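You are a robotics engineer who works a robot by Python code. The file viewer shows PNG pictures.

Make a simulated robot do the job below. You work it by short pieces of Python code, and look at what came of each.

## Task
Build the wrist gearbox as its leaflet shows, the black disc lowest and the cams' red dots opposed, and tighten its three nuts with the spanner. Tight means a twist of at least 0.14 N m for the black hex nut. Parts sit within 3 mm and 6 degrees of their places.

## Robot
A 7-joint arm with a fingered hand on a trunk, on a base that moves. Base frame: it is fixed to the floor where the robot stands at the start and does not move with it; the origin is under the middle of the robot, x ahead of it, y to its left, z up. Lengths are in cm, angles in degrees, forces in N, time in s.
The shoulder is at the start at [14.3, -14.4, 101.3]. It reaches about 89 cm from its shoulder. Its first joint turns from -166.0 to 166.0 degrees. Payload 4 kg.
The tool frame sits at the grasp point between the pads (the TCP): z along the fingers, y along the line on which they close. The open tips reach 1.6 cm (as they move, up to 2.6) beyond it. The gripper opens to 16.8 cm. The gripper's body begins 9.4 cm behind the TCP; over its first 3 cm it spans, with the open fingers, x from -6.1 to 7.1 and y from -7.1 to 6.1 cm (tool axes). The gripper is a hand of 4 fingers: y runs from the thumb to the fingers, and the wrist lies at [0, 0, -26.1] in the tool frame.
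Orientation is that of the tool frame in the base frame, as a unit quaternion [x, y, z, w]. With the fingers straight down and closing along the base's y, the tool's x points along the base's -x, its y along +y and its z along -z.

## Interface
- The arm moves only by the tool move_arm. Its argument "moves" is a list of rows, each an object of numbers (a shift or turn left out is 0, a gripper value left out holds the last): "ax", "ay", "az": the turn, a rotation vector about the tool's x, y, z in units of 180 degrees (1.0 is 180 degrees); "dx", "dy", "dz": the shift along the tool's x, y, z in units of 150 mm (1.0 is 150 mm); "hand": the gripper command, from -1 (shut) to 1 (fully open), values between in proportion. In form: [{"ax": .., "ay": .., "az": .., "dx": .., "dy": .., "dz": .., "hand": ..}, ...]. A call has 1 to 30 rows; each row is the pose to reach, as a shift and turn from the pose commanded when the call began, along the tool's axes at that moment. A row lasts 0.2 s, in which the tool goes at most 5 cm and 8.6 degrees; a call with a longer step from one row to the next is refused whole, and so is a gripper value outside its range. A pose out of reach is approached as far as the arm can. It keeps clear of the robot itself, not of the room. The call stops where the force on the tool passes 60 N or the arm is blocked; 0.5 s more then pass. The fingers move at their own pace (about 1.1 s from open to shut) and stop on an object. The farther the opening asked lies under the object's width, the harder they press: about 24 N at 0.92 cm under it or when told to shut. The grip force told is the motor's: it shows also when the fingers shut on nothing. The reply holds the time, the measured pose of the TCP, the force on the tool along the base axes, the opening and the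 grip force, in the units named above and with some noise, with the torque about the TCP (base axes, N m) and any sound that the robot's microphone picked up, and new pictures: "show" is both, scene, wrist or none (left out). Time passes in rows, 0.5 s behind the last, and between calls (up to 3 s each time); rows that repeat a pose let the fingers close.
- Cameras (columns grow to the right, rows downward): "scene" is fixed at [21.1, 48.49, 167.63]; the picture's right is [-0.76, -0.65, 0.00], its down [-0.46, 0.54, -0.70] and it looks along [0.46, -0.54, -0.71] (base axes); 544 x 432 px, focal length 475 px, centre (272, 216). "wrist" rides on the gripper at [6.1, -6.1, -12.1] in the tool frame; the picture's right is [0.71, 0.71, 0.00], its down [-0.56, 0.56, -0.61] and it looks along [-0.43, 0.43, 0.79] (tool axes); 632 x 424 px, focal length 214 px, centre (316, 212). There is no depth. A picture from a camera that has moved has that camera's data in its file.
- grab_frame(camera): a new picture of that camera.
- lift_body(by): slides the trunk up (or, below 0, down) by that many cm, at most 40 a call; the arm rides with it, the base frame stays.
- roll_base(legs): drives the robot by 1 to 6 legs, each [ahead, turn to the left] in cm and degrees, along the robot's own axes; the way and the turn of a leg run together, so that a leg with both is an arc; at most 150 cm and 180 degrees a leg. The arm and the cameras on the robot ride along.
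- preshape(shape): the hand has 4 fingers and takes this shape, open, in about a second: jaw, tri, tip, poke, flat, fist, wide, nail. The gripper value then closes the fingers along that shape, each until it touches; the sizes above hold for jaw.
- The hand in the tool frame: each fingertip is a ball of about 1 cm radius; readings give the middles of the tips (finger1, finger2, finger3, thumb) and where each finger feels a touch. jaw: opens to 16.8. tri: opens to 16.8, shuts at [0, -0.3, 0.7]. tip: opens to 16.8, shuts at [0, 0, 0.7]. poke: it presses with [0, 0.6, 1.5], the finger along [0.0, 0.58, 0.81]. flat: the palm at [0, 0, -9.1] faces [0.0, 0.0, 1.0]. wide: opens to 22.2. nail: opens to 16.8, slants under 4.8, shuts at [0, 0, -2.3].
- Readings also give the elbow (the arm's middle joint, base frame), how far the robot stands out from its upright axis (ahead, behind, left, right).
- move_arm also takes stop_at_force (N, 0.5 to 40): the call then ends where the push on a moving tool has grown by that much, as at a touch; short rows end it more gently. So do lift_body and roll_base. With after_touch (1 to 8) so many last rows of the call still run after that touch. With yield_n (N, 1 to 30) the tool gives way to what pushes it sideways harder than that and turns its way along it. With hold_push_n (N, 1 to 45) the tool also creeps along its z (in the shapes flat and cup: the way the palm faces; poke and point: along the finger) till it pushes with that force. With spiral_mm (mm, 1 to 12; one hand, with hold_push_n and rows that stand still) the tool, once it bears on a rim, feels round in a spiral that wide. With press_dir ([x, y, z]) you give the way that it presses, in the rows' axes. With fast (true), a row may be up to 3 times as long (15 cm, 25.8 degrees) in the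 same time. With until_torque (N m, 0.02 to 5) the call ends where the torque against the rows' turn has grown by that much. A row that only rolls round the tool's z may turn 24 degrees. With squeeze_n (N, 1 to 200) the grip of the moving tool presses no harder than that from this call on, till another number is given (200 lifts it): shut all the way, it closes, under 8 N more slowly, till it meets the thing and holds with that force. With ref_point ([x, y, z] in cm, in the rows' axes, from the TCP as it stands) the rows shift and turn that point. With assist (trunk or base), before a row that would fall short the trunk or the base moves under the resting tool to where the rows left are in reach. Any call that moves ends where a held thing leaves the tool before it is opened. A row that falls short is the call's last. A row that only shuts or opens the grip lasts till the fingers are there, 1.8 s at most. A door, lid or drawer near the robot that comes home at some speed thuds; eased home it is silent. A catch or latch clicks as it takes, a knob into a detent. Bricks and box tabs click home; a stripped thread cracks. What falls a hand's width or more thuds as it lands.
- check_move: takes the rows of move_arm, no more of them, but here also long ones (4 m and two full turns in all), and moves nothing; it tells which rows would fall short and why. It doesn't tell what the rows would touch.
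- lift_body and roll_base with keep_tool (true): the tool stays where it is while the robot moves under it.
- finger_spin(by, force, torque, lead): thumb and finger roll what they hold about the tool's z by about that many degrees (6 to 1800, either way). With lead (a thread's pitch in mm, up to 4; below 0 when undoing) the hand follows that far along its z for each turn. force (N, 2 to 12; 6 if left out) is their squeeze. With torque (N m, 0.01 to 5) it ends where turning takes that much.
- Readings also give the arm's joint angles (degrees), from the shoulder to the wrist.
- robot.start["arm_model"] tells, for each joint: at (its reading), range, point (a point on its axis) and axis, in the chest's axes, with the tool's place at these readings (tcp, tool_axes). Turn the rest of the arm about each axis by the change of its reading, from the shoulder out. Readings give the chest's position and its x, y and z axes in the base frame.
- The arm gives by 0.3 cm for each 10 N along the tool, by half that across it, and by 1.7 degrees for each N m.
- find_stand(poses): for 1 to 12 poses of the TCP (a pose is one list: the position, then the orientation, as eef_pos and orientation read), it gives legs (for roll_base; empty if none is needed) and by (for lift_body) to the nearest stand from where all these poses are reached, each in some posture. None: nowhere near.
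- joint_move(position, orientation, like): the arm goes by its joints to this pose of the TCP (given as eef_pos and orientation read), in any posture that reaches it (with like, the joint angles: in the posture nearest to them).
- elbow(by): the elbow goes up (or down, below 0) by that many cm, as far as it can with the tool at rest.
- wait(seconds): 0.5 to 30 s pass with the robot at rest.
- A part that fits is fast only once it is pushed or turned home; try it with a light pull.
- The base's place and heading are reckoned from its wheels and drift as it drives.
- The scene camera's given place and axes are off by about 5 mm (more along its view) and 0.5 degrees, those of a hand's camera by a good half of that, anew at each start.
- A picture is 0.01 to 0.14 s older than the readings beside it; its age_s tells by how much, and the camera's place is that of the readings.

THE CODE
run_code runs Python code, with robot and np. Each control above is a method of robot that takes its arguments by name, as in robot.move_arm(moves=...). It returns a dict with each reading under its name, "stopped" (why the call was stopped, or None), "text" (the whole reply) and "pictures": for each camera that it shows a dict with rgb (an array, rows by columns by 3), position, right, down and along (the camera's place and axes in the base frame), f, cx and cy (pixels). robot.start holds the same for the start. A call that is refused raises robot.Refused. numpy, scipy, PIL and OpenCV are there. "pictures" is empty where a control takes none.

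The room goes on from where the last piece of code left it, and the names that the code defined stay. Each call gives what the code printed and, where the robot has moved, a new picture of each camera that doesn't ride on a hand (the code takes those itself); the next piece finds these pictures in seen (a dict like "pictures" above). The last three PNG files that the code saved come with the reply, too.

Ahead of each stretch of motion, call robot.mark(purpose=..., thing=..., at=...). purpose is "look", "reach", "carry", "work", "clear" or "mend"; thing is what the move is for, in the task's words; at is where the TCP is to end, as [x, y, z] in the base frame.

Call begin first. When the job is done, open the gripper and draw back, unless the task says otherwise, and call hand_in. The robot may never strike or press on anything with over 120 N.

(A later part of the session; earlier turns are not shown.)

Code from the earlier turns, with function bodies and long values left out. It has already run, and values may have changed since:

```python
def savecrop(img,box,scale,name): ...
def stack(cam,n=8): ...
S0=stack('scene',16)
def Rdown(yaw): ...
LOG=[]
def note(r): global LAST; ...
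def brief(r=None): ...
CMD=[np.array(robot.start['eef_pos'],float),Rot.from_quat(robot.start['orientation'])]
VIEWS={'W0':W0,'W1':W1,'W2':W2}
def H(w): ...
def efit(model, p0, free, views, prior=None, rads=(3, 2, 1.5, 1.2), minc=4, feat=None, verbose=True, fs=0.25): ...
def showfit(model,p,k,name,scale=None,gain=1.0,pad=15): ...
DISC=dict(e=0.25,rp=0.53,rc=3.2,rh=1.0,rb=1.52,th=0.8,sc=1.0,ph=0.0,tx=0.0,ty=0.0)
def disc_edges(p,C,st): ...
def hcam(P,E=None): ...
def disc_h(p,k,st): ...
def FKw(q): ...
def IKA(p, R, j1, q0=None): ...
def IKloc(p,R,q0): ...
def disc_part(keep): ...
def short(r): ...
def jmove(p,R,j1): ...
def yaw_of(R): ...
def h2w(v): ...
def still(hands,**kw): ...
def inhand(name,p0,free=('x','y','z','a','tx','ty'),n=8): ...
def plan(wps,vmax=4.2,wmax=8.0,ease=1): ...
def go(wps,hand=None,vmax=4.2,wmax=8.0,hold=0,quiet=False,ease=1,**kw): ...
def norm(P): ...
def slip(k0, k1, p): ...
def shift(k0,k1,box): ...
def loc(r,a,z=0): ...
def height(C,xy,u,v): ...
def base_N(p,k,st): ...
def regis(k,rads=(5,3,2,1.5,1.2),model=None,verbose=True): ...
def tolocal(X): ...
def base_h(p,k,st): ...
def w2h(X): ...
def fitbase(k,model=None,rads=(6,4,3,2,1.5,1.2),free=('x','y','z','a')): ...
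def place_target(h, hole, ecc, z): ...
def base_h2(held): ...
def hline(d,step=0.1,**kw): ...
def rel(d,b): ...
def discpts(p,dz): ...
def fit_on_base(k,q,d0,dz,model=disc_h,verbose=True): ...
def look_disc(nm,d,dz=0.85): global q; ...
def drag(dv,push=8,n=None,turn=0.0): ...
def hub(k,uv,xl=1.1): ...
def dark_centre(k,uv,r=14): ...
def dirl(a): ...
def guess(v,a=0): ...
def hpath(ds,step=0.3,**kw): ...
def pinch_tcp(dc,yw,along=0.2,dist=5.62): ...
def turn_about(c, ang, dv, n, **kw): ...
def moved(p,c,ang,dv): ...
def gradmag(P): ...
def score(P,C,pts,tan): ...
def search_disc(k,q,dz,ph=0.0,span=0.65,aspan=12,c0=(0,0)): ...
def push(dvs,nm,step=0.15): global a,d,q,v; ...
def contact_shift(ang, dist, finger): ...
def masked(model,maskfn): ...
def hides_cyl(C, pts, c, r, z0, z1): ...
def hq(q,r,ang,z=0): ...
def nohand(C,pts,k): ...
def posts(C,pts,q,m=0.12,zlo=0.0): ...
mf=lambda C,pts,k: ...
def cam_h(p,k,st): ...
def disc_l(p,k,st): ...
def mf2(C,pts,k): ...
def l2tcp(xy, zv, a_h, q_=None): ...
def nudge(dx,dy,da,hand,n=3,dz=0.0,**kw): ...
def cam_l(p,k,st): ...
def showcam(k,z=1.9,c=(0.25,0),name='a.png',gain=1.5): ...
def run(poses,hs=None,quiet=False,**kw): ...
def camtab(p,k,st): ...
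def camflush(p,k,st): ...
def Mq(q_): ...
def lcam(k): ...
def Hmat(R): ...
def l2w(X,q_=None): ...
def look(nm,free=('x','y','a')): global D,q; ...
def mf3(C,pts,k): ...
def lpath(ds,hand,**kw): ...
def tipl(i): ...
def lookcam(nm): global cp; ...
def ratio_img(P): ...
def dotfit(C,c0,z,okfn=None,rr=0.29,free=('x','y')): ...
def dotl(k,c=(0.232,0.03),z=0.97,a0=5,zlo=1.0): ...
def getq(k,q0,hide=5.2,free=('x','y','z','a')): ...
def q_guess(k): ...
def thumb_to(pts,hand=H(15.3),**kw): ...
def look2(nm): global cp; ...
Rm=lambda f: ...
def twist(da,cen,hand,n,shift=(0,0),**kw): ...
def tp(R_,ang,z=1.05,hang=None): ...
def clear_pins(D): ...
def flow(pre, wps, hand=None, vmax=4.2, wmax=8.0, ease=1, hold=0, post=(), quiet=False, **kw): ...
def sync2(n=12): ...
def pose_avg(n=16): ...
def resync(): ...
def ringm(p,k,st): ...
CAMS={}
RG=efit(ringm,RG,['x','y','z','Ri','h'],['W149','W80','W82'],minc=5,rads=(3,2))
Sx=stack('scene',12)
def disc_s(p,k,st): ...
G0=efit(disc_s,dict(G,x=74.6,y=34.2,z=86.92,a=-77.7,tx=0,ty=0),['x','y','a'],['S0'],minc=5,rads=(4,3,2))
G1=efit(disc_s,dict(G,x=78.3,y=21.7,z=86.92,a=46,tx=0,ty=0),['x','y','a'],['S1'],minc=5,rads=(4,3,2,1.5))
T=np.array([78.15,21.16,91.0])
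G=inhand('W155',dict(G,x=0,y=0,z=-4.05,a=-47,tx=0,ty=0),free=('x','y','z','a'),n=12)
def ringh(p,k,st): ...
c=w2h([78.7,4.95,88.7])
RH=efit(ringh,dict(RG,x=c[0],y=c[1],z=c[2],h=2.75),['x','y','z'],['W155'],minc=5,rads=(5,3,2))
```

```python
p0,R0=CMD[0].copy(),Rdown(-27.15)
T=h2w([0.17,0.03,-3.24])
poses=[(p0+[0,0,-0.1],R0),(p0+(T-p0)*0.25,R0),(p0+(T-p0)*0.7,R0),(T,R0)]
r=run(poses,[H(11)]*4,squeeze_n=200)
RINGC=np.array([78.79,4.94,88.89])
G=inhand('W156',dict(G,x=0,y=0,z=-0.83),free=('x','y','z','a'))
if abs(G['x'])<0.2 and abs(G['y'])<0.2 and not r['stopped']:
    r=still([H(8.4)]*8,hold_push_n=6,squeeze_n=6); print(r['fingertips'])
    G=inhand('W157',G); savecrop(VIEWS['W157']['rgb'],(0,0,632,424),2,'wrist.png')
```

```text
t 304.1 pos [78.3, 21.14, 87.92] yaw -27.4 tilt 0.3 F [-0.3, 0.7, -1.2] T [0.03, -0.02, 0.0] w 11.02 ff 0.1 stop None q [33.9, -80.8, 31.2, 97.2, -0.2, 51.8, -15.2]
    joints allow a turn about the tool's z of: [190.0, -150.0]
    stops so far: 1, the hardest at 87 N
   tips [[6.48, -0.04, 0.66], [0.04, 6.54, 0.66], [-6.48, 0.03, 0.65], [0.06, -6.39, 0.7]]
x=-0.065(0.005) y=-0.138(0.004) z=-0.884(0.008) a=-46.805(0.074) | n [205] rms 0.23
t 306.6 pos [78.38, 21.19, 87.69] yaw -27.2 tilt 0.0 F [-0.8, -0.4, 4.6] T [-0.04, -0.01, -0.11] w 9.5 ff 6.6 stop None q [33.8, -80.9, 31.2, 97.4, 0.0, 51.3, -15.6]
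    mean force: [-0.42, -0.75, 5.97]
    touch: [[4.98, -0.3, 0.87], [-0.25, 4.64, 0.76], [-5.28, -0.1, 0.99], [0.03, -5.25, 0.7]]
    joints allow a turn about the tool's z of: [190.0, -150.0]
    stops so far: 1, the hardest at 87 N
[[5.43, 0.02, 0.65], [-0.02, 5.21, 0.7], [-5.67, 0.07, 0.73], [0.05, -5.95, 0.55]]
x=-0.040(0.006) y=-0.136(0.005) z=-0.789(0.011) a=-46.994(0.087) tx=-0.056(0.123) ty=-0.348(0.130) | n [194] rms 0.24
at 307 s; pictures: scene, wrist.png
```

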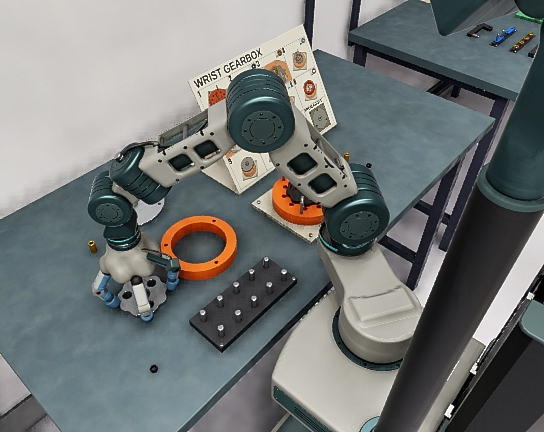

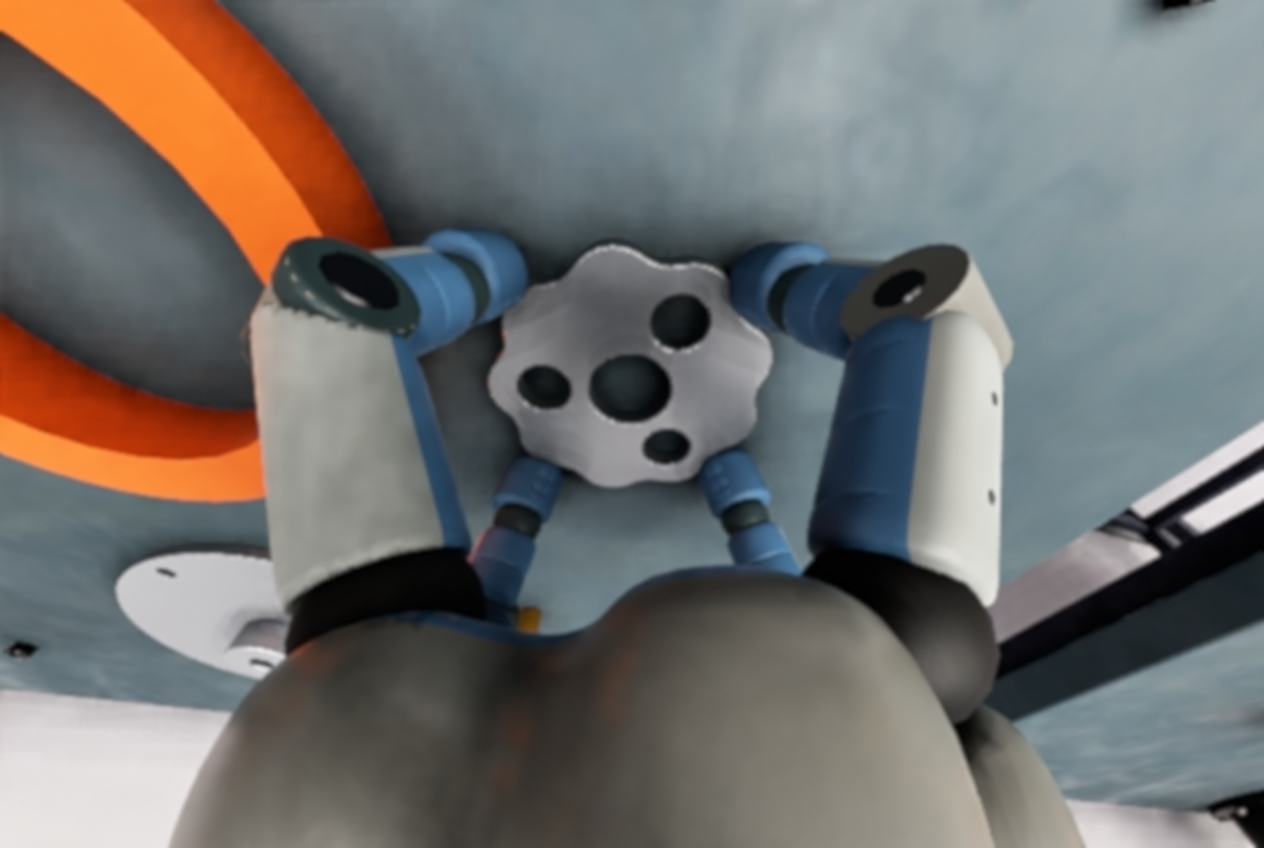

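```python
resync(); CMD[0][2]-=0.18
p0,R0=CMD[0].copy(),Rdown(-27.2); z0=p0[2]+0.18
L=RINGC+6.2*np.array([np.cos(np.radians(107.7)),np.sin(np.radians(107.7)),0]); d=L-p0; d[2]=0; u=d/np.linalg.norm(d); Ld=np.linalg.norm(d); print(L,Ld)
prof=[(0,1.3),(0.5,3.2),(3.2,3.8),(7.2,3.75),(Ld-0.5,3.6),(Ld,3.15),(Ld,2.95)]
poses=[(np.array([*(p0+u*s)[:2],z0+h]),R0) for s,h in prof]
robot.mark(purpose='carry',thing='grey disc',at=[float(x) for x in poses[-1][0]])
r=run(poses,[None]*len(poses))
G=inhand('W158',G); savecrop(VIEWS['W158']['rgb'],(0,0,632,424),2,'wrist.png')
```

```text
[76.9  10.85 88.89] 10.498144507946986
t 307.7 pos [78.2, 20.68, 90.48] yaw -27.0 tilt 0.0 F [0.9, 0.3, 0.2] T [0.03, -0.03, 0.0] w 8.22 ff 0.1 stop stopped in row 4: the held thing left the tool; the commanded pose is now the measured one q [33.5, -80.1, 27.4, 97.5, -0.1, 55.2, -16.1]
    joints allow a turn about the tool's z of: [190.0, -150.0]
    stops so far: 1, the hardest at 87 N
    stopped in row 4: the held thing left the tool; the commanded pose is now the measured one
   tips [[5.13, -0.03, 0.75], [-0.06, 4.96, 0.69], [-5.04, -0.04, 0.65], [0.03, -5.07, 0.67]]
x=-0.145(0.008) y=-0.199(0.010) z=-1.252(0.023) a=-46.528(0.165) tx=1.416(0.258) ty=0.379(0.257) | n [84] rms 0.35
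at 308 s; pictures: scene, wrist.png
```

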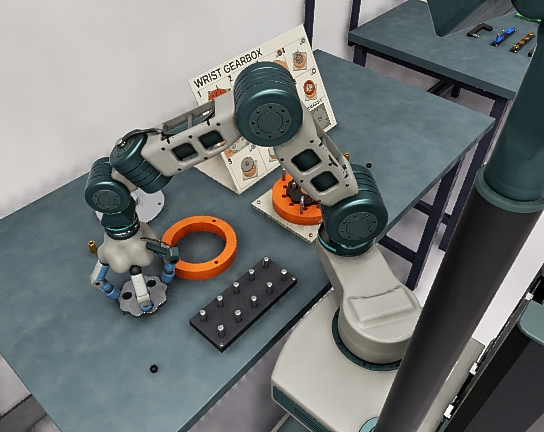

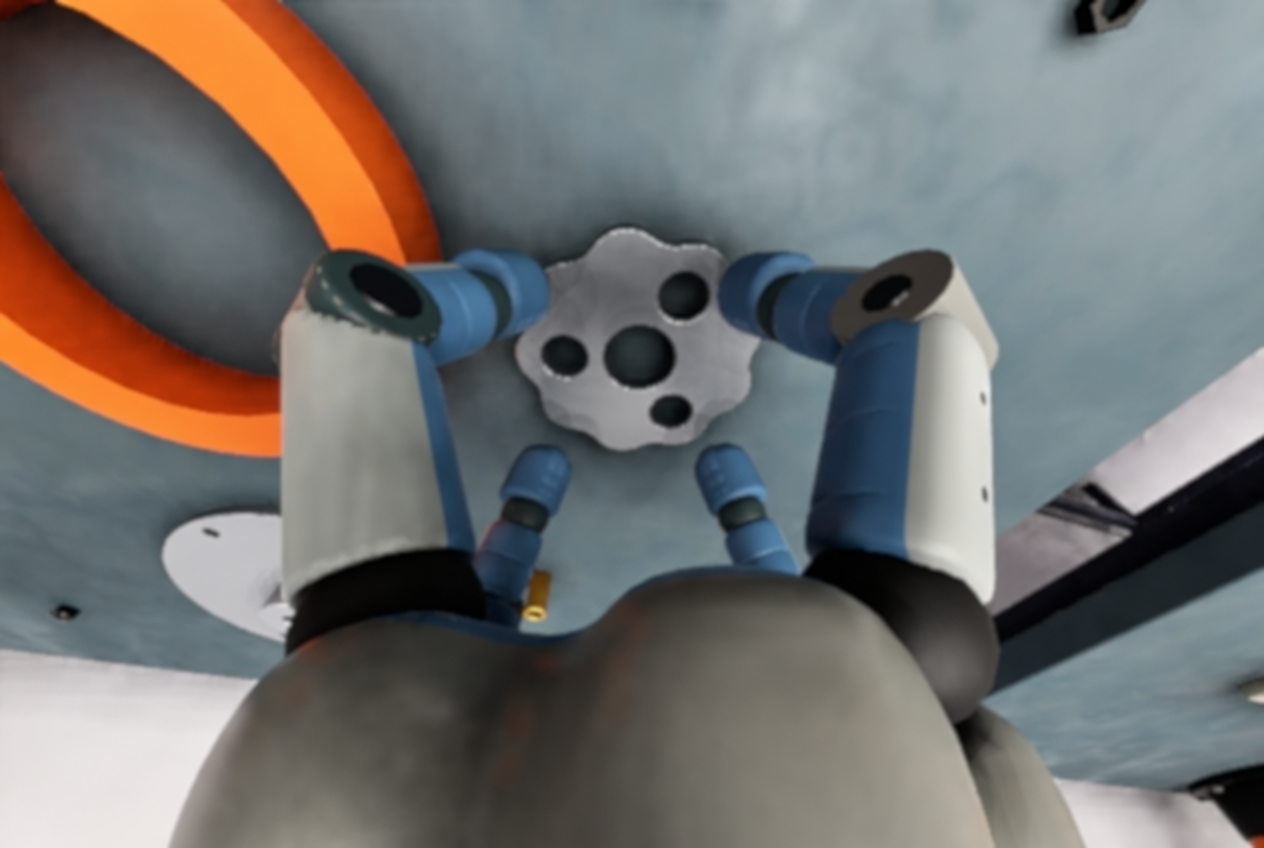

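```python
for i in [6,7,24,25,26,27,31,32,33,38,42,43,46,47,48,len(LOG)-2]:
    l=LOG[i]; print(i,l['t'],'z',l['eef_pos'][2],'w',l['grip_width'],'ff',l['finger_force'],'Fz',l['ft_force'][2],'\n   tips',l['fingertips'],'\n   touch',l.get('touch'))
for k in list(VIEWS)[4:34]:
    P=VIEWS[k]
    if 'rd' in P: print(k,P['rd']['t'],end='; ')
```

```text
6 12.3 z 87.74 w 9.43 ff 9.8 Fz 0.8 
   tips [[5.68, -0.05, 0.65], [-0.03, 5.51, 0.55], [-5.58, -0.07, 0.61], [-0.06, -5.65, 0.59]] 
   touch [[5.25, 0.03, 0.78], [0.01, 4.84, 0.72], [-5.12, 0.24, 0.76], [0.23, -5.17, 0.81]]
7 13.3 z 90.06 w 9.43 ff 10.4 Fz -4.1 
   tips [[5.68, -0.05, 0.65], [-0.03, 5.51, 0.55], [-5.58, -0.07, 0.61], [-0.06, -5.65, 0.59]] 
   touch [[5.03, -0.02, 0.77], [-0.02, 4.88, 0.64], [-4.93, 0.09, 0.68], [0.31, -5.1, 0.76]]
24 42.0 z 87.67 w 9.63 ff 3.9 Fz 9.2 
   tips [[5.8, -0.07, 0.63], [-0.04, 5.82, 0.53], [-5.83, 0.04, 0.67], [0.06, -5.65, 0.6]] 
   touch [[5.42, 0.02, 1.03], [0.01, 6.01, 1.48], [-5.05, 0.15, 0.9], [0.11, -5.98, 1.49]]
25 42.6 z 87.67 w 9.39 ff 6.6 Fz 5.1 
   tips [[5.69, -0.01, 0.55], [0.02, 5.63, 0.63], [-5.7, -0.02, 0.64], [0.06, -5.58, 0.75]] 
   touch [[5.25, -0.1, 1.03], [-0.2, 5.25, 0.88], [-5.24, -0.01, 0.97], [-0.09, -5.22, 0.87]]
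26 43.4 z 88.21 w 9.4 ff 7.2 Fz -3.9 
   tips [[5.69, -0.01, 0.55], [0.02, 5.63, 0.63], [-5.7, -0.02, 0.64], [0.06, -5.58, 0.75]] 
   touch [[4.97, -0.16, 0.75], [-0.3, 4.99, 0.67], [-5.0, 0.03, 0.66], [-0.05, -4.91, 0.66]]
27 44.2 z 88.18 w 9.4 ff 6.8 Fz -4.6 
   tips [[5.69, -0.01, 0.55], [0.02, 5.63, 0.63], [-5.7, -0.02, 0.64], [0.06, -5.58, 0.75]] 
   touch [[4.97, -0.25, 0.73], [-0.29, 5.05, 0.68], [-5.02, 0.01, 0.8], [0.02, -4.93, 0.74]]
31 49.3 z 87.6 w 9.48 ff 6.4 Fz 5.3 
   tips [[5.63, -0.05, 0.65], [0.03, 5.58, 0.56], [-5.62, 0.0, 0.59], [0.11, -5.65, 0.63]] 
   touch [[5.49, -0.19, 1.09], [-0.23, 5.11, 0.79], [-5.3, -0.01, 1.13], [-0.02, -5.18, 0.71]]
32 50.6 z 89.09 w 9.47 ff 5.6 Fz -4.6 
   tips [[5.63, -0.05, 0.65], [0.03, 5.58, 0.56], [-5.62, 0.0, 0.59], [0.11, -5.65, 0.63]] 
   touch [[5.04, -0.27, 0.72], [-0.16, 4.94, 0.59], [-4.91, 0.01, 0.59], [0.01, -4.97, 0.69]]
33 53.3 z 92.43 w 9.44 ff 6.2 Fz -4.0 
   tips [[5.63, -0.05, 0.65], [0.03, 5.58, 0.56], [-5.62, 0.0, 0.59], [0.11, -5.65, 0.63]] 
   touch [[4.95, -0.27, 0.69], [-0.21, 4.85, 0.77], [-4.87, -0.01, 0.72], [-0.05, -5.06, 0.67]]
38 63.0 z 87.67 w 9.66 ff 6.4 Fz 6.6 
   tips [[5.69, 0.03, 0.69], [0.01, 5.51, 0.73], [-5.7, -0.03, 0.73], [0.08, -5.93, 0.68]] 
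   touch [[5.11, 0.06, 0.91], [0.01, 5.23, 1.07], [-5.11, 0.17, 0.67], [0.03, -5.81, 1.2]]
42 71.2 z 87.73 w 9.49 ff 6.7 Fz 2.4 
   tips [[5.56, -0.05, 0.74], [0.02, 5.61, 0.68], [-5.7, -0.04, 0.65], [-0.05, -5.84, 0.67]] 
   touch [[4.91, -0.06, 0.79], [0.23, 5.18, 0.94], [-5.18, -0.3, 0.82], [-0.02, -5.32, 0.92]]
43 72.8 z 88.09 w 9.48 ff 6.2 Fz -0.8 
   tips [[5.56, -0.05, 0.74], [0.0, 5.6, 0.71], [-5.7, -0.04, 0.65], [-0.05, -5.84, 0.67]] 
   touch [[4.92, -0.14, 0.75], [0.28, 4.9, 0.63], [-4.98, -0.28, 0.64], [0.05, -5.1, 0.53]]
46 75.8 z 87.6 w 9.77 ff 9.7 Fz 3.9 
   tips [[5.72, 0.04, 0.56], [0.07, 5.67, 0.6], [-5.86, -0.04, 0.57], [-0.11, -6.05, 0.54]] 
   touch [[5.7, 0.26, 1.35], [0.25, 5.87, 1.6], [-5.96, -0.32, 1.39], [-0.42, -5.89, 1.22]]
47 77.2 z 90.18 w 9.45 ff 9.8 Fz -4.9 
   tips [[5.52, -0.06, 0.63], [-0.01, 5.44, 0.57], [-5.6, -0.02, 0.66], [-0.01, -5.74, 0.58]] 
   touch [[4.9, -0.22, 0.64], [0.15, 4.75, 0.59], [-5.03, -0.31, 0.69], [0.02, -5.04, 0.62]]
48 80.1 z 96.76 w 9.45 ff 10.2 Fz -4.9 
   tips [[5.52, -0.06, 0.63], [-0.01, 5.44, 0.57], [-5.6, -0.02, 0.66], [-0.01, -5.74, 0.58]] 
   touch [[4.84, -0.19, 0.56], [0.22, 4.84, 0.7], [-5.04, -0.34, 0.72], [0.03, -5.03, 0.57]]
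198 306.6 z 87.69 w 9.5 ff 6.6 Fz 4.6 
   tips [[5.43, 0.02, 0.65], [-0.02, 5.21, 0.7], [-5.67, 0.07, 0.73], [0.05, -5.95, 0.55]] 
   touch [[4.98, -0.3, 0.87], [-0.25, 4.64, 0.76], [-5.28, -0.1, 0.99], [0.03, -5.25, 0.7]]
W4 9.7; W5 11.1; W6 13.3; W7 16.0; W8 16.0; W9 18.3; W10 19.9; W11 25.6; W12 29.8; W13 37.9; W14 40.9; W15 42.0; W16 42.6; W17 43.4; W18 44.2; W19 45.4; W20 45.4; W21 49.3; W22 50.6; W23 53.3; W24 54.7; W25 54.7; W26 60.3; W27 63.0; W28 64.9; W29 64.9; W30 67.5; W31 71.2; W32 72.8; W33 74.6;
at 308 s; pictures: none, as the robot has not moved
```

```python
def findh(k,z=-0.8,ph=0.0):
    P=VIEWS[k]; C=hcam(P); best=(-1,)
    for aa in np.arange(0,120,2):
        d0=dict(DISC,x=0,y=0,z=z,a=aa,ph=ph); pts,tan,_,_=disc_edges(d0,C,None)
        s_=score(P,C,pts,tan)
        if s_>best[0]: best=(s_,d0)
    p=efit(disc_h,best[1],['x','y','z','a'],[k],minc=2,rads=(4,3,2),verbose=False)
    print(k,end=' '); return efit(disc_h,p,['x','y','z','a','tx','ty'],[k],minc=2,rads=(2,1.5,1.2))
for k in ['W6','W16','W17','W18','W21','W22','W23','W27','W31','W32','W34','W35']:
    try: findh(k)
    except Exception as e: print(k,e)
findh('W157',ph=20);
```

```text
W6 x=0.052(0.005) y=-0.156(0.005) z=-0.846(0.010) a=74.569(0.078) tx=-0.218(0.111) ty=0.119(0.126) | n [203] rms 0.22
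W16 x=-0.098(0.005) y=0.254(0.005) z=-0.798(0.011) a=14.633(0.085) tx=-0.140(0.157) ty=0.035(0.124) | n [194] rms 0.24
W17 x=-0.101(0.005) y=0.244(0.005) z=-0.827(0.011) a=14.606(0.082) tx=-0.025(0.148) ty=-0.001(0.120) | n [198] rms 0.25
W18 x=-0.100(0.005) y=0.247(0.005) z=-0.833(0.011) a=14.640(0.082) tx=0.011(0.147) ty=-0.075(0.119) | n [202] rms 0.25
W21 x=-0.170(0.005) y=0.165(0.005) z=-0.790(0.011) a=15.175(0.084) tx=0.026(0.149) ty=-0.107(0.119) | n [200] rms 0.24
W22 x=-0.189(0.005) y=0.153(0.005) z=-0.797(0.010) a=15.081(0.078) tx=-0.623(0.128) ty=-0.199(0.110) | n [198] rms 0.23
W23 x=-0.161(0.005) y=0.178(0.005) z=-0.900(0.010) a=15.115(0.086) tx=-0.595(0.139) ty=-0.395(0.120) | n [197] rms 0.24
W27 x=0.151(0.005) y=-0.244(0.005) z=-0.802(0.010) a=75.197(0.080) tx=-0.315(0.113) ty=-0.189(0.140) | n [199] rms 0.23
W31 x=-0.043(0.009) y=-0.042(0.008) z=-0.398(0.015) a=36.248(0.178) tx=0.463(0.292) ty=-1.516(0.239) | n [76] rms 0.35
W32 x=-0.025(0.009) y=0.055(0.007) z=-0.948(0.017) a=52.033(0.173) tx=-0.879(0.301) ty=-1.724(0.228) | n [86] rms 0.32
W34 x=-0.045(0.008) y=-0.137(0.008) z=-0.590(0.017) a=36.977(0.162) tx=2.538(0.270) ty=0.667(0.258) | n [75] rms 0.33
W35 x=0.019(0.008) y=-0.019(0.008) z=-0.929(0.016) a=44.471(0.176) tx=-2.950(0.273) ty=-1.290(0.314) | n [84] rms 0.32
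W157 x=-0.024(0.005) y=-0.123(0.005) z=-0.788(0.011) a=73.052(0.079) tx=-0.216(0.122) ty=-0.216(0.136) | n [195] rms 0.28
at 308 s; pictures: none, as the robot has not moved
```

```python
resync()
G=inhand('W158',dict(G,x=0.0,y=0.5,z=-3.6,a=-47,tx=0,ty=0),free=('x','y','z','a'))
p0=CMD[0].copy(); R0=Rdown(yaw_of(CMD[1])+G['a']+45)
T=h2w([G['x'],G['y'],G['z']+0.84]); print(T,yaw_of(R0))
assert abs(T[2]-87.75)<0.25
robot.mark(purpose='mend',thing='grey disc',at=[float(x) for x in T])
poses=[(p0+(T-p0)*f,R0) for f in (0.1,0.4,0.8,1.0)]
r=run(poses,[H(10.8)]*4,squeeze_n=200)
G=inhand('W159',dict(G,x=0,y=0,z=-0.83,a=-45),free=('x','y','z','a'))
if abs(G['x'])<0.2 and abs(G['y'])<0.2 and not r['stopped']:
    r=still([H(8.4)]*8,hold_push_n=8,squeeze_n=10); print(r['fingertips'])
    G=inhand('W160',G); savecrop(VIEWS['W160']['rgb'],(0,0,632,424),2,'wrist.png')
```

```text
x=-0.201(0.005) y=0.234(0.005) z=-3.393(0.011) a=-46.902(0.081) | n [199] rms 0.22
[78.1  21.01 87.84] -28.91757513644397
t 309.0 pos [78.17, 21.01, 87.78] yaw -29.0 tilt 0.0 F [-0.4, -0.2, 0.1] T [0.0, 0.0, 0.01] w 10.82 ff 0.2 stop None q [33.2, -80.2, 30.3, 98.7, -0.1, 51.1, -13.9]
    joints allow a turn about the tool's z of: [180.0, -150.0]
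    stops so far: 1, the hardest at 87 N
   tips [[6.31, 0.01, 0.73], [0.01, 6.3, 0.65], [-6.31, 0.06, 0.67], [-0.01, -6.25, 0.66]]
x=-0.052(0.005) y=0.163(0.005) z=-0.871(0.008) a=-45.003(0.074) | n [205] rms 0.23
t 311.9 pos [78.12, 21.03, 87.8] yaw -28.9 tilt 0.3 F [-0.8, -1.2, 7.4] T [-0.03, -0.03, -0.04] w 9.36 ff 10.2 stop None q [33.2, -80.2, 30.5, 98.7, 0.0, 50.7, -13.9]
    mean force: [-0.8, -0.76, 8.2]
    touch: [[4.91, -0.3, 0.8], [-0.34, 4.9, 0.72], [-5.1, -0.07, 0.77], [-0.14, -5.05, 0.64]]
    joints allow a turn about the tool's z of: [180.0, -150.0]
    stops so far: 1, the hardest at 87 N
[[5.45, 0.03, 0.73], [0.03, 5.53, 0.72], [-5.76, 0.07, 0.73], [0.02, -5.69, 0.53]]
x=-0.070(0.005) y=0.117(0.005) z=-0.767(0.010) a=-45.119(0.088) tx=-0.080(0.118) ty=-0.232(0.123) | n [194] rms 0.23
at 312 s; pictures: scene, wrist.png
```

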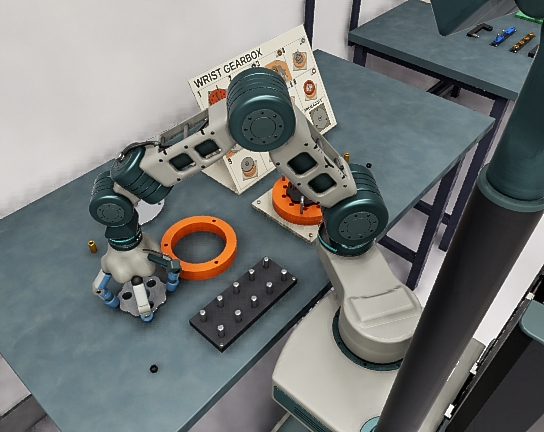

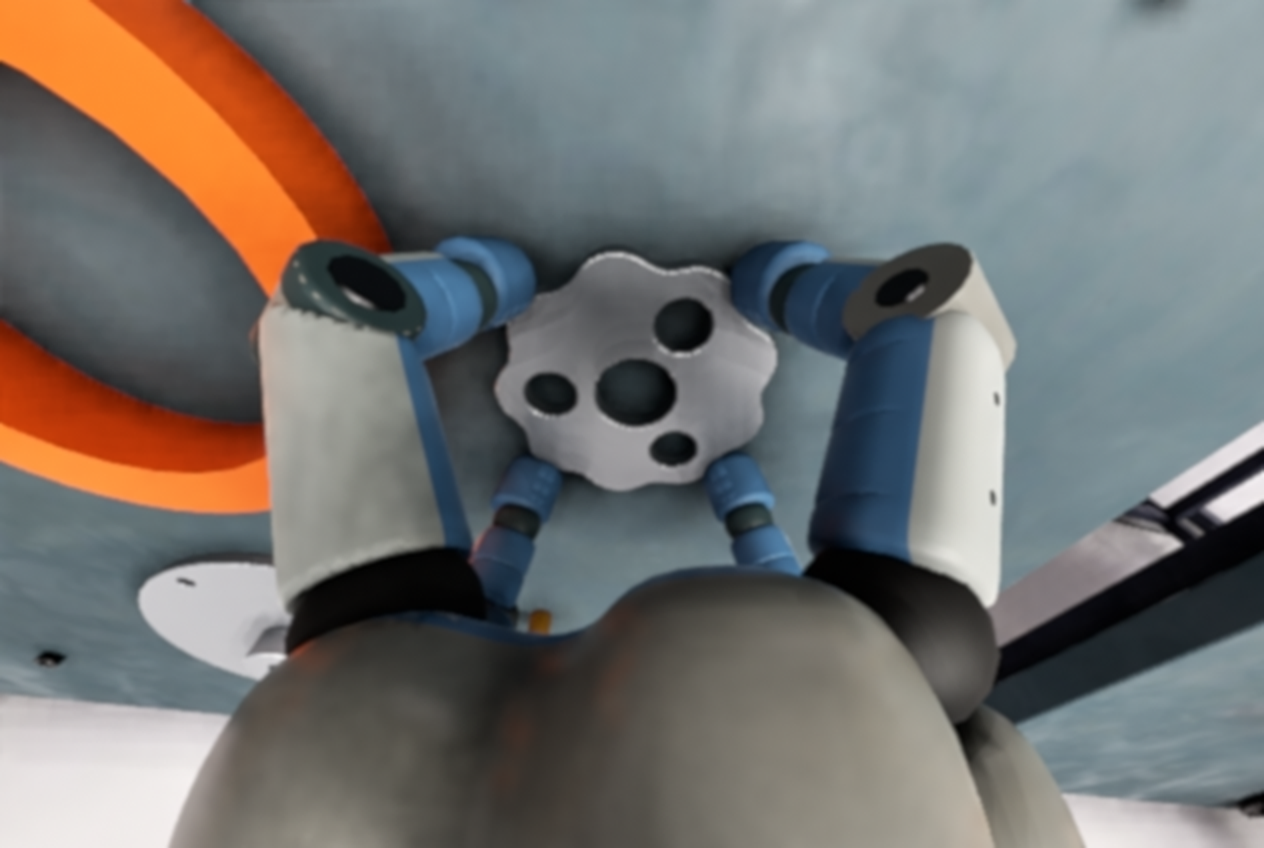

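```python
resync(); print(CMD[0]); CMD[0][2]-=0.24
p0,R0=CMD[0].copy(),Rdown(-28.9); z0=p0[2]+0.24
d=L-p0; d[2]=0; u=d/np.linalg.norm(d); Ld=np.linalg.norm(d)
prof=[(0,0.15),(0,0.8),(0.1,1.9),(0.7,3.1),(2.6,3.75),(5.6,3.8),(8.6,3.7),(Ld-0.2,3.5),(Ld,3.15),(Ld,2.95)]
poses=[(np.array([*(p0+u*s)[:2],z0+h]),R0) for s,h in prof]
robot.mark(purpose='carry',thing='grey disc',at=[float(x) for x in poses[-1][0]])
r=run(poses,[None]*len(poses))
G=inhand('W161',G); savecrop(VIEWS['W161']['rgb'],(0,0,632,424),2,'wrist.png')
```

```text
[78.12 21.12 87.68]
t 313.3 pos [78.01, 20.83, 89.49] yaw -29.0 tilt 0.0 F [-0.2, 0.6, 0.5] T [0.0, 0.0, 0.05] w 8.31 ff 0.1 stop stopped in row 5: the held thing left the tool; the commanded pose is now the measured one q [32.8, -79.6, 27.8, 98.8, -0.1, 53.4, -14.1]
    joints allow a turn about the tool's z of: [180.0, -150.0]
    stops so far: 1, the hardest at 87 N
    stopped in row 5: the held thing left the tool; the commanded pose is now the measured one
   tips [[5.09, 0.02, 0.72], [-0.06, 5.06, 0.64], [-5.21, 0.05, 0.7], [-0.03, -5.23, 0.69]]
x=-0.235(0.008) y=0.096(0.008) z=-0.793(0.021) a=-44.793(0.127) tx=-0.248(0.265) ty=1.256(0.268) | n [81] rms 0.34
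at 313 s; pictures: scene, wrist.png
```

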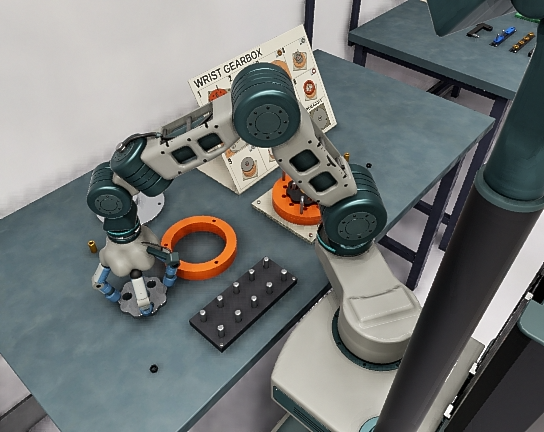

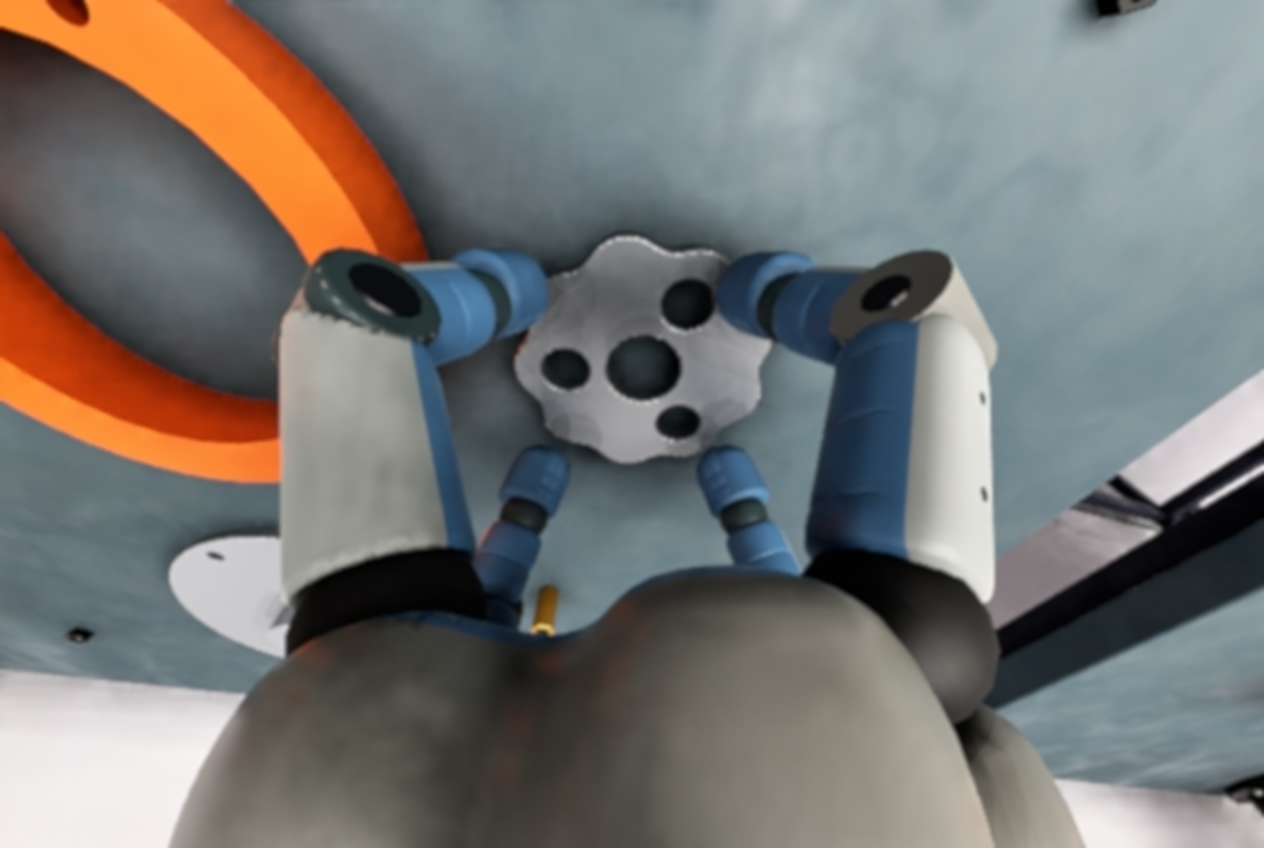

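```python
for l in LOG[-12:]:
    print(l['t'],l['shape'],l['grip_width'],l['finger_force'],l['fingertips'],l.get('touch'))
print(LOG[-8]['text']); print(LOG[-2]['text'])
print([k for k in LOG[-1].keys()])
```

```text
295.4 flat 0.01 0.0 [[3.34, 0.0, 1.86], [0.03, 4.43, 1.96], [-3.25, 0.05, 1.86], [0.01, 2.34, -0.44]] [[4.04, -0.52, 2.86], [0.14, 3.7, 1.89], [-3.95, -0.48, 2.81], None]
298.0 flat 0.01 0.0 [[2.88, 0.0, 1.79], [0.0, 3.95, 1.93], [-2.42, 0.01, 1.72], [-0.02, 2.55, -0.64]] [[2.67, 0.54, 1.88], [0.02, 3.45, 1.78], [-2.4, 0.64, 1.82], None]
299.5 flat 0.01 0.1 [[2.77, 0.01, 1.62], [0.0, 3.95, 1.93], [-2.69, -0.05, 1.65], [-0.02, 2.55, -0.64]] [[2.52, 0.56, 1.8], [0.15, 3.24, 1.78], [-2.31, 0.76, 1.75], None]
300.8 flat 0.01 0.1 [[2.27, 0.01, 1.65], [-0.06, 3.78, 1.86], [-2.41, 0.07, 1.7], [-0.05, 2.45, -0.46]] None
301.9 flat 16.03 0.1 [[2.66, 0.03, 1.66], [-0.06, 3.78, 1.86], [-2.41, 0.07, 1.7], [-0.02, 2.45, -0.48]] None
302.8 jaw 16.78 0.0 [[9.02, -0.04, 0.83], [-0.03, 9.18, 0.71], [-8.97, -0.01, 0.84], [0.03, -8.73, 1.0]] None
304.1 jaw 11.02 0.1 [[6.48, -0.04, 0.66], [0.04, 6.54, 0.66], [-6.48, 0.03, 0.65], [0.06, -6.39, 0.7]] None
306.6 jaw 9.5 6.6 [[5.43, 0.02, 0.65], [-0.02, 5.21, 0.7], [-5.67, 0.07, 0.73], [0.05, -5.95, 0.55]] [[4.98, -0.3, 0.87], [-0.25, 4.64, 0.76], [-5.28, -0.1, 0.99], [0.03, -5.25, 0.7]]
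307.7 jaw 8.22 0.1 [[5.13, -0.03, 0.75], [-0.06, 4.96, 0.69], [-5.04, -0.04, 0.65], [0.03, -5.07, 0.67]] None
309.0 jaw 10.82 0.2 [[6.31, 0.01, 0.73], [0.01, 6.3, 0.65], [-6.31, 0.06, 0.67], [-0.01, -6.25, 0.66]] None
311.9 jaw 9.36 10.2 [[5.45, 0.03, 0.73], [0.03, 5.53, 0.72], [-5.76, 0.07, 0.73], [0.02, -5.69, 0.53]] [[4.91, -0.3, 0.8], [-0.34, 4.9, 0.72], [-5.1, -0.07, 0.77], [-0.14, -5.05, 0.64]]
313.3 jaw 8.31 0.1 [[5.09, 0.02, 0.72], [-0.06, 5.06, 0.64], [-5.21, 0.05, 0.7], [-0.03, -5.23, 0.69]] None
t: 301.9
eef_pos: [77.95, 21.06, 91.08]
orientation: [0.237, 0.971, -0.002, -0.002]
ft_force: [0.5, -0.2, 1.6]
ft_torque: [0.03, 0.0, 0.0]
grip_width: 16.03
finger_force: 0.1
shape: flat
fingertips: [[2.66, 0.03, 1.66], [-0.06, 3.78, 1.86], [-2.41, 0.07, 1.7], [-0.02, 2.45, -0.48]]
joint angles: [32.8, -79.9, 27.2, 97.1, -0.2, 56.0, -15.1]
elbow: [60.85, 2.43, 130.1]
joints allow a turn about the tool's z of: [190.0, -150.0]
trunk travel left (down, up): [-56.8, 2.2]
robot x, y, heading: [30.35, 0.07, 0.2]
stands out: [53.5, 25.5, 26.8, 26.7]
chest position: [30.38, 0.04, 108.65]
chest axes: [[1.0, 0.0028, 0.0], [-0.0028, 1.0, -0.0001], [0.0, 0.0001, 1.0]]
stops so far: 1, the hardest at 87 N
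t: 311.9
eef_pos: [78.12, 21.03, 87.8]
orientation: [0.249, 0.968, 0.002, 0.001]
ft_force: [-0.8, -1.2, 7.4]
mean force: [-0.8, -0.76, 8.2]
ft_torque: [-0.03, -0.03, -0.04]
grip_width: 9.36
finger_force: 10.2
shape: jaw
fingertips: [[5.45, 0.03, 0.73], [0.03, 5.53, 0.72], [-5.76, 0.07, 0.73], [0.02, -5.69, 0.53]]
touch: [[4.91, -0.3, 0.8], [-0.34, 4.9, 0.72], [-5.1, -0.07, 0.77], [-0.14, -5.05, 0.64]]
joint angles: [33.2, -80.2, 30.5, 98.7, 0.0, 50.7, -13.9]
elbow: [61.53, 3.04, 129.05]
joints allow a turn about the tool's z of: [180.0, -150.0]
trunk travel left (down, up): [-56.7, 2.3]
robot x, y, heading: [30.35, 0.07, 0.2]
stands out: [56.4, 25.5, 29.4, 26.7]
chest position: [30.33, 0.05, 108.32]
chest axes: [[1.0, 0.0028, 0.0005], [-0.0028, 1.0, 0.0002], [-0.0005, -0.0002, 1.0]]
stops so far: 1, the hardest at 87 N
['stopped', 'text', 't', 'eef_pos', 'orientation', 'ft_force', 'ft_torque', 'grip_width', 'finger_force', 'shape', 'fingertips', 'joint angles', 'elbow', "joints allow a turn about the tool's z of", 'trunk travel left (down, up)', 'robot x, y, heading', 'stands out', 'chest position', 'chest axes', 'stops so far', 'stopped in row 5']
at 313 s; pictures: none, as the robot has not moved
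```

```python
resync()
G=inhand('W161',dict(G,x=-0.1,y=0.4,z=-2.55,a=-45,tx=0,ty=0),free=('x','y','z','a'))
print('disc',h2w([G['x'],G['y'],G['z']]),G['a']+yaw_of(CMD[1]))
p0=CMD[0].copy(); R0=Rdown(yaw_of(CMD[1])+G['a']+45)
T=h2w([G['x']+0.1,G['y']-0.12,G['z']+0.84]); print(T,yaw_of(R0))
assert abs(T[2]-87.75)<0.25
robot.mark(purpose='mend',thing='grey disc',at=[float(x) for x in T])
poses=[(p0+(T-p0)*f,R0) for f in (0.1,0.6,1.0)]
r=run(poses,[H(10.8)]*3,squeeze_n=200)
G=inhand('W162',dict(G,x=-0.1,y=0.1,z=-0.83,a=-45),free=('x','y','z','a'))
if abs(G['x'])<0.3 and abs(G['y'])<0.3 and not r['stopped']:
    r=still([-1]*8,hold_push_n=7,squeeze_n=7); print(r['fingertips'])
    G=inhand('W163',G)
    resync(); CMD[0][2]-=0.2; z0=CMD[0][2]+0.2; p0=CMD[0].copy()
    if r['grip_width']>9.2:
        r=run([(np.array([p0[0],p0[1],z0+h]),R0) for h in (0.1,0.45,0.9,1.4)],[-1]*4)
        G=inhand('W164',G)
    savecrop(stack('wrist',4)['rgb'],(0,0,632,424),2,'wrist.png')
```

```text
x=-0.300(0.005) y=0.340(0.005) z=-2.505(0.010) a=-44.968(0.079) | n [201] rms 0.24
disc [77.94 21.25 86.98] -73.92133701008567
[77.97 21.1  87.82] -28.92133701008567
t 314.4 pos [77.95, 21.07, 87.66] yaw -29.0 tilt 0.0 F [0.9, -0.4, -0.3] T [0.02, -0.03, 0.01] w 10.86 ff 0.0 stop None q [32.5, -79.6, 30.0, 99.4, -0.1, 50.7, -13.8]
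    joints allow a turn about the tool's z of: [180.0, -150.0]
    stops so far: 1, the hardest at 87 N
   tips [[6.31, -0.02, 0.72], [0.04, 6.36, 0.55], [-6.32, -0.04, 0.66], [0.0, -6.3, 0.65]]
x=-0.103(0.005) y=0.161(0.005) z=-0.822(0.008) a=-45.016(0.074) | n [208] rms 0.25
t 317.1 pos [78.07, 21.07, 87.7] yaw -29.0 tilt 0.1 F [0.8, -0.3, 4.8] T [-0.02, -0.01, 0.0] w 9.44 ff 6.6 stop None q [32.4, -79.5, 30.1, 99.4, -0.1, 50.5, -13.8]
    mean force: [-0.45, -0.97, 7.16]
    touch: [[5.19, -0.15, 0.98], [-0.33, 5.08, 0.73], [-5.18, 0.04, 0.76], [0.0, -5.12, 0.84]]
    joints allow a turn about the tool's z of: [180.0, -150.0]
    stops so far: 1, the hardest at 87 N
[[5.64, 0.02, 0.71], [0.0, 5.63, 0.66], [-5.64, 0.0, 0.58], [-0.05, -5.71, 0.68]]
x=-0.101(0.006) y=0.139(0.005) z=-0.762(0.011) a=-45.033(0.085) tx=0.147(0.119) ty=-0.289(0.125) | n [196] rms 0.24
t 318.6 pos [77.95, 21.1, 89.06] yaw -29.0 tilt 0.0 F [0.0, 0.0, 0.4] T [0.0, 0.01, -0.02] w 6.17 ff 0.1 stop stopped in row 4: the held thing left the tool; the commanded pose is now the measured one q [32.0, -79.3, 28.4, 99.1, -0.1, 52.5, -13.7]
    joints allow a turn about the tool's z of: [180.0, -150.0]
    stops so far: 1, the hardest at 87 N
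    stopped in row 4: the held thing left the tool; the commanded pose is now the measured one
   tips [[3.96, 0.02, 0.68], [-0.02, 3.96, 0.7], [-4.08, 0.01, 0.7], [-0.04, -4.1, 0.71]]
x=-0.105(0.006) y=-0.029(0.008) z=-0.626(0.018) a=-45.303(0.133) tx=0.518(0.229) ty=-0.344(0.244) | n [107] rms 0.35
at 320 s; pictures: scene, wrist.png
```

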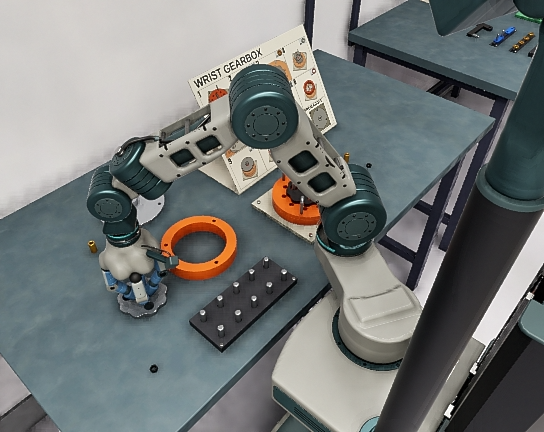

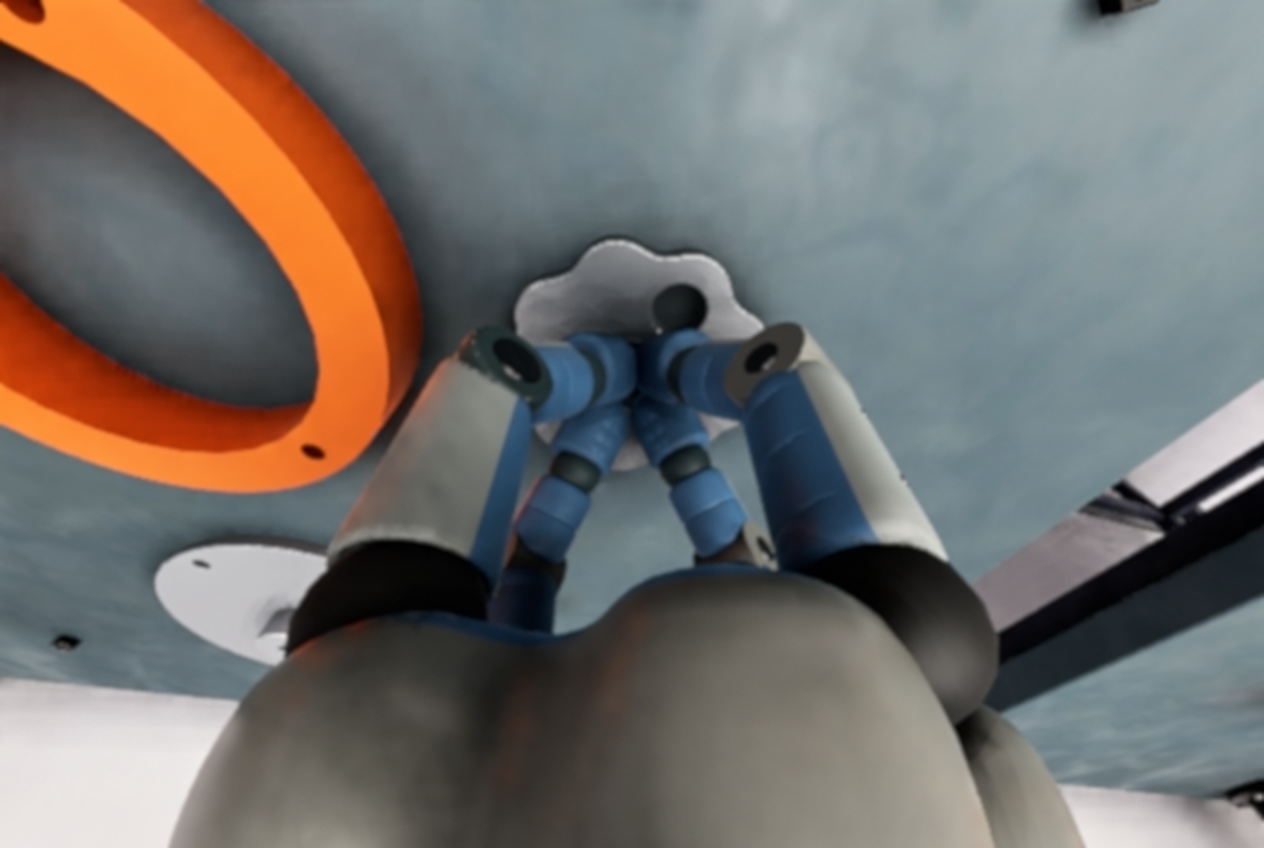

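```python
resync()
p0=CMD[0].copy(); R0=Rdown(-29.0); T=np.array([p0[0],p0[1],87.7])
robot.mark(purpose='mend',thing='grey disc',at=[float(x) for x in T])
poses=[(p0,R0)]*3+[(p0+(T-p0)*f,R0) for f in (0.1,0.6,1.0)]
r=run(poses,[H(10.8)]*6,squeeze_n=200)
G=inhand('W165',dict(G,x=-0.1,y=0.1,z=-0.83,a=-45,tx=0,ty=0),free=('x','y','z','a'))
if abs(G['x'])<0.3 and abs(G['y'])<0.3 and not r['stopped']:
    r=still([H(8.0)]*7,hold_push_n=16,squeeze_n=20); print(r['fingertips'])
    G=inhand('W166',G); savecrop(VIEWS['W166']['rgb'],(0,0,632,424),2,'wrist.png')
```

```text
t 321.9 pos [77.97, 21.17, 87.74] yaw -29.0 tilt 0.1 F [0.2, -0.6, 0.3] T [0.05, 0.01, -0.03] w 10.65 ff 0.1 stop None q [32.1, -79.4, 29.8, 99.8, -0.1, 50.4, -13.6]
    joints allow a turn about the tool's z of: [180.0, -150.0]
    stops so far: 1, the hardest at 87 N
   tips [[6.28, 0.0, 0.71], [-0.02, 6.23, 0.69], [-6.28, 0.0, 0.6], [-0.04, -6.22, 0.61]]
x=-0.034(0.005) y=0.163(0.005) z=-0.730(0.008) a=-45.107(0.074) | n [204] rms 0.23
t 324.4 pos [77.98, 21.21, 87.72] yaw -29.0 tilt 0.0 F [-1.1, -1.4, 17.4] T [-0.11, 0.1, 0.02] w 9.18 ff 20.4 stop None q [31.9, -79.2, 29.9, 99.8, 0.0, 50.2, -13.6]
    mean force: [-1.14, -2.02, 16.02]
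    touch: [[5.2, -0.23, 0.98], [-0.15, 5.0, 0.76], [-5.35, 0.01, 0.96], [-0.11, -5.08, 0.86]]
    joints allow a turn about the tool's z of: [180.0, -150.0]
    stops so far: 1, the hardest at 87 N
[[5.35, 0.02, 0.6], [0.01, 5.49, 0.56], [-5.74, -0.02, 0.55], [0.03, -5.65, 0.61]]
x=-0.035(0.005) y=0.180(0.005) z=-0.741(0.010) a=-45.116(0.088) tx=-0.074(0.119) ty=-0.402(0.122) | n [198] rms 0.23
at 324 s; pictures: scene, wrist.png
```

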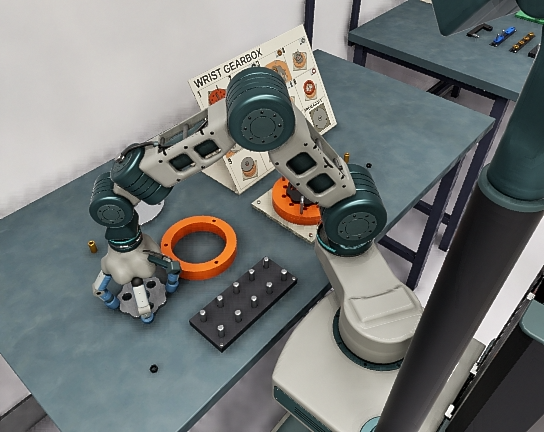

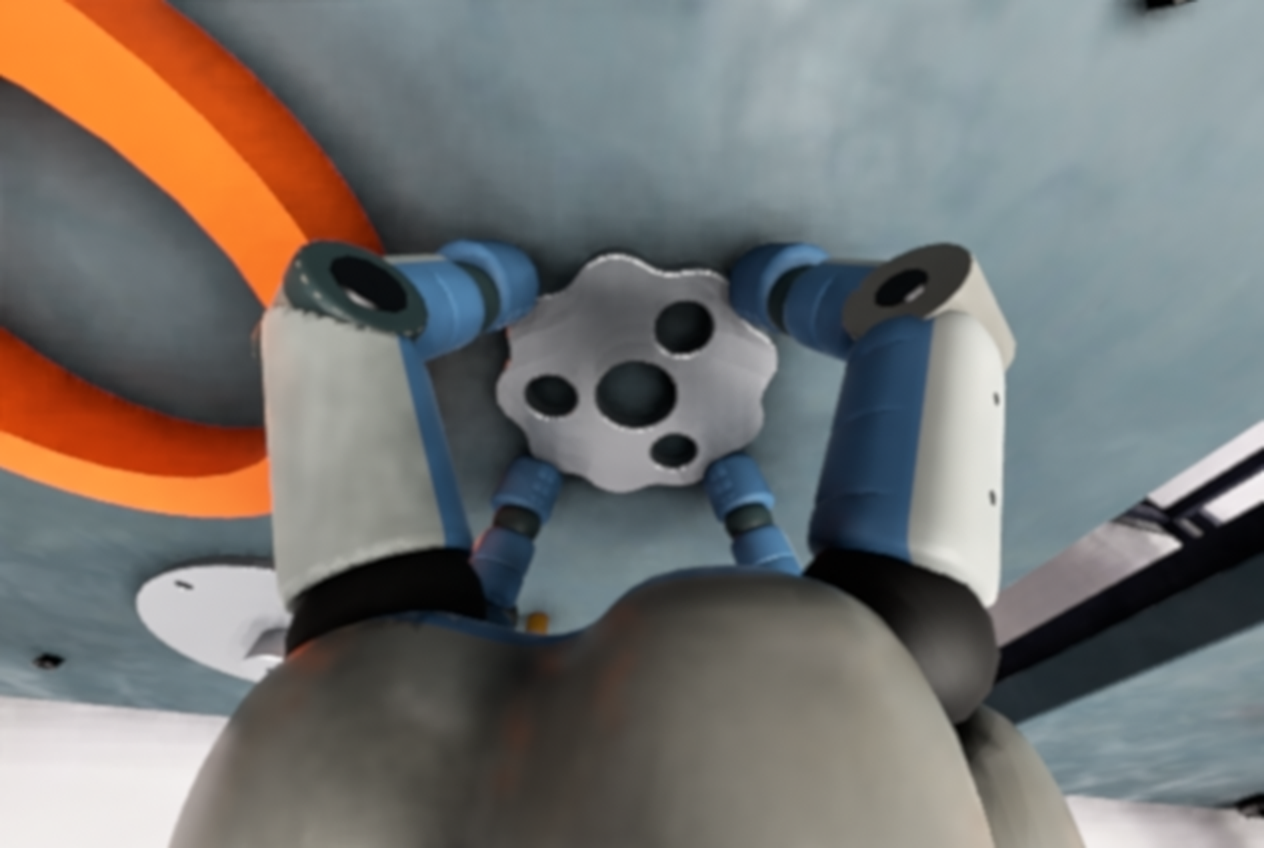

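```python
resync(); z0=CMD[0][2]; CMD[0][2]-=0.48; p0=CMD[0].copy(); R0=CMD[1]
robot.mark(purpose='carry',thing='grey disc',at=[float(p0[0]),float(p0[1]),float(z0+0.25)])
r=run([(np.array([p0[0],p0[1],z0+h]),R0) for h in (-0.15,0.1,0.25,0.25,0.25)],[H(8.0)]*5)
G=inhand('W167',G)
```

```text
t 325.9 pos [78.01, 21.2, 87.75] yaw -29.0 tilt 0.2 F [0.6, 0.2, 0.3] T [-0.07, -0.05, -0.01] w 9.17 ff 20.5 stop None q [31.9, -79.2, 29.7, 100.0, 0.1, 50.3, -13.7]
    mean force: [-0.49, 0.05, 0.2]
    touch: [[4.81, -0.33, 0.69], [-0.31, 4.9, 0.74], [-5.13, -0.09, 0.72], [-0.11, -4.83, 0.74]]
    joints allow a turn about the tool's z of: [180.0, -150.0]
    stops so far: 1, the hardest at 87 N
   tips [[5.35, 0.02, 0.6], [0.01, 5.49, 0.56], [-5.73, -0.03, 0.75], [0.03, -5.65, 0.61]]
x=-0.024(0.005) y=0.176(0.005) z=-0.768(0.010) a=-44.990(0.085) tx=0.102(0.115) ty=-0.222(0.121) | n [197] rms 0.22
at 326 s; pictures: scene
```

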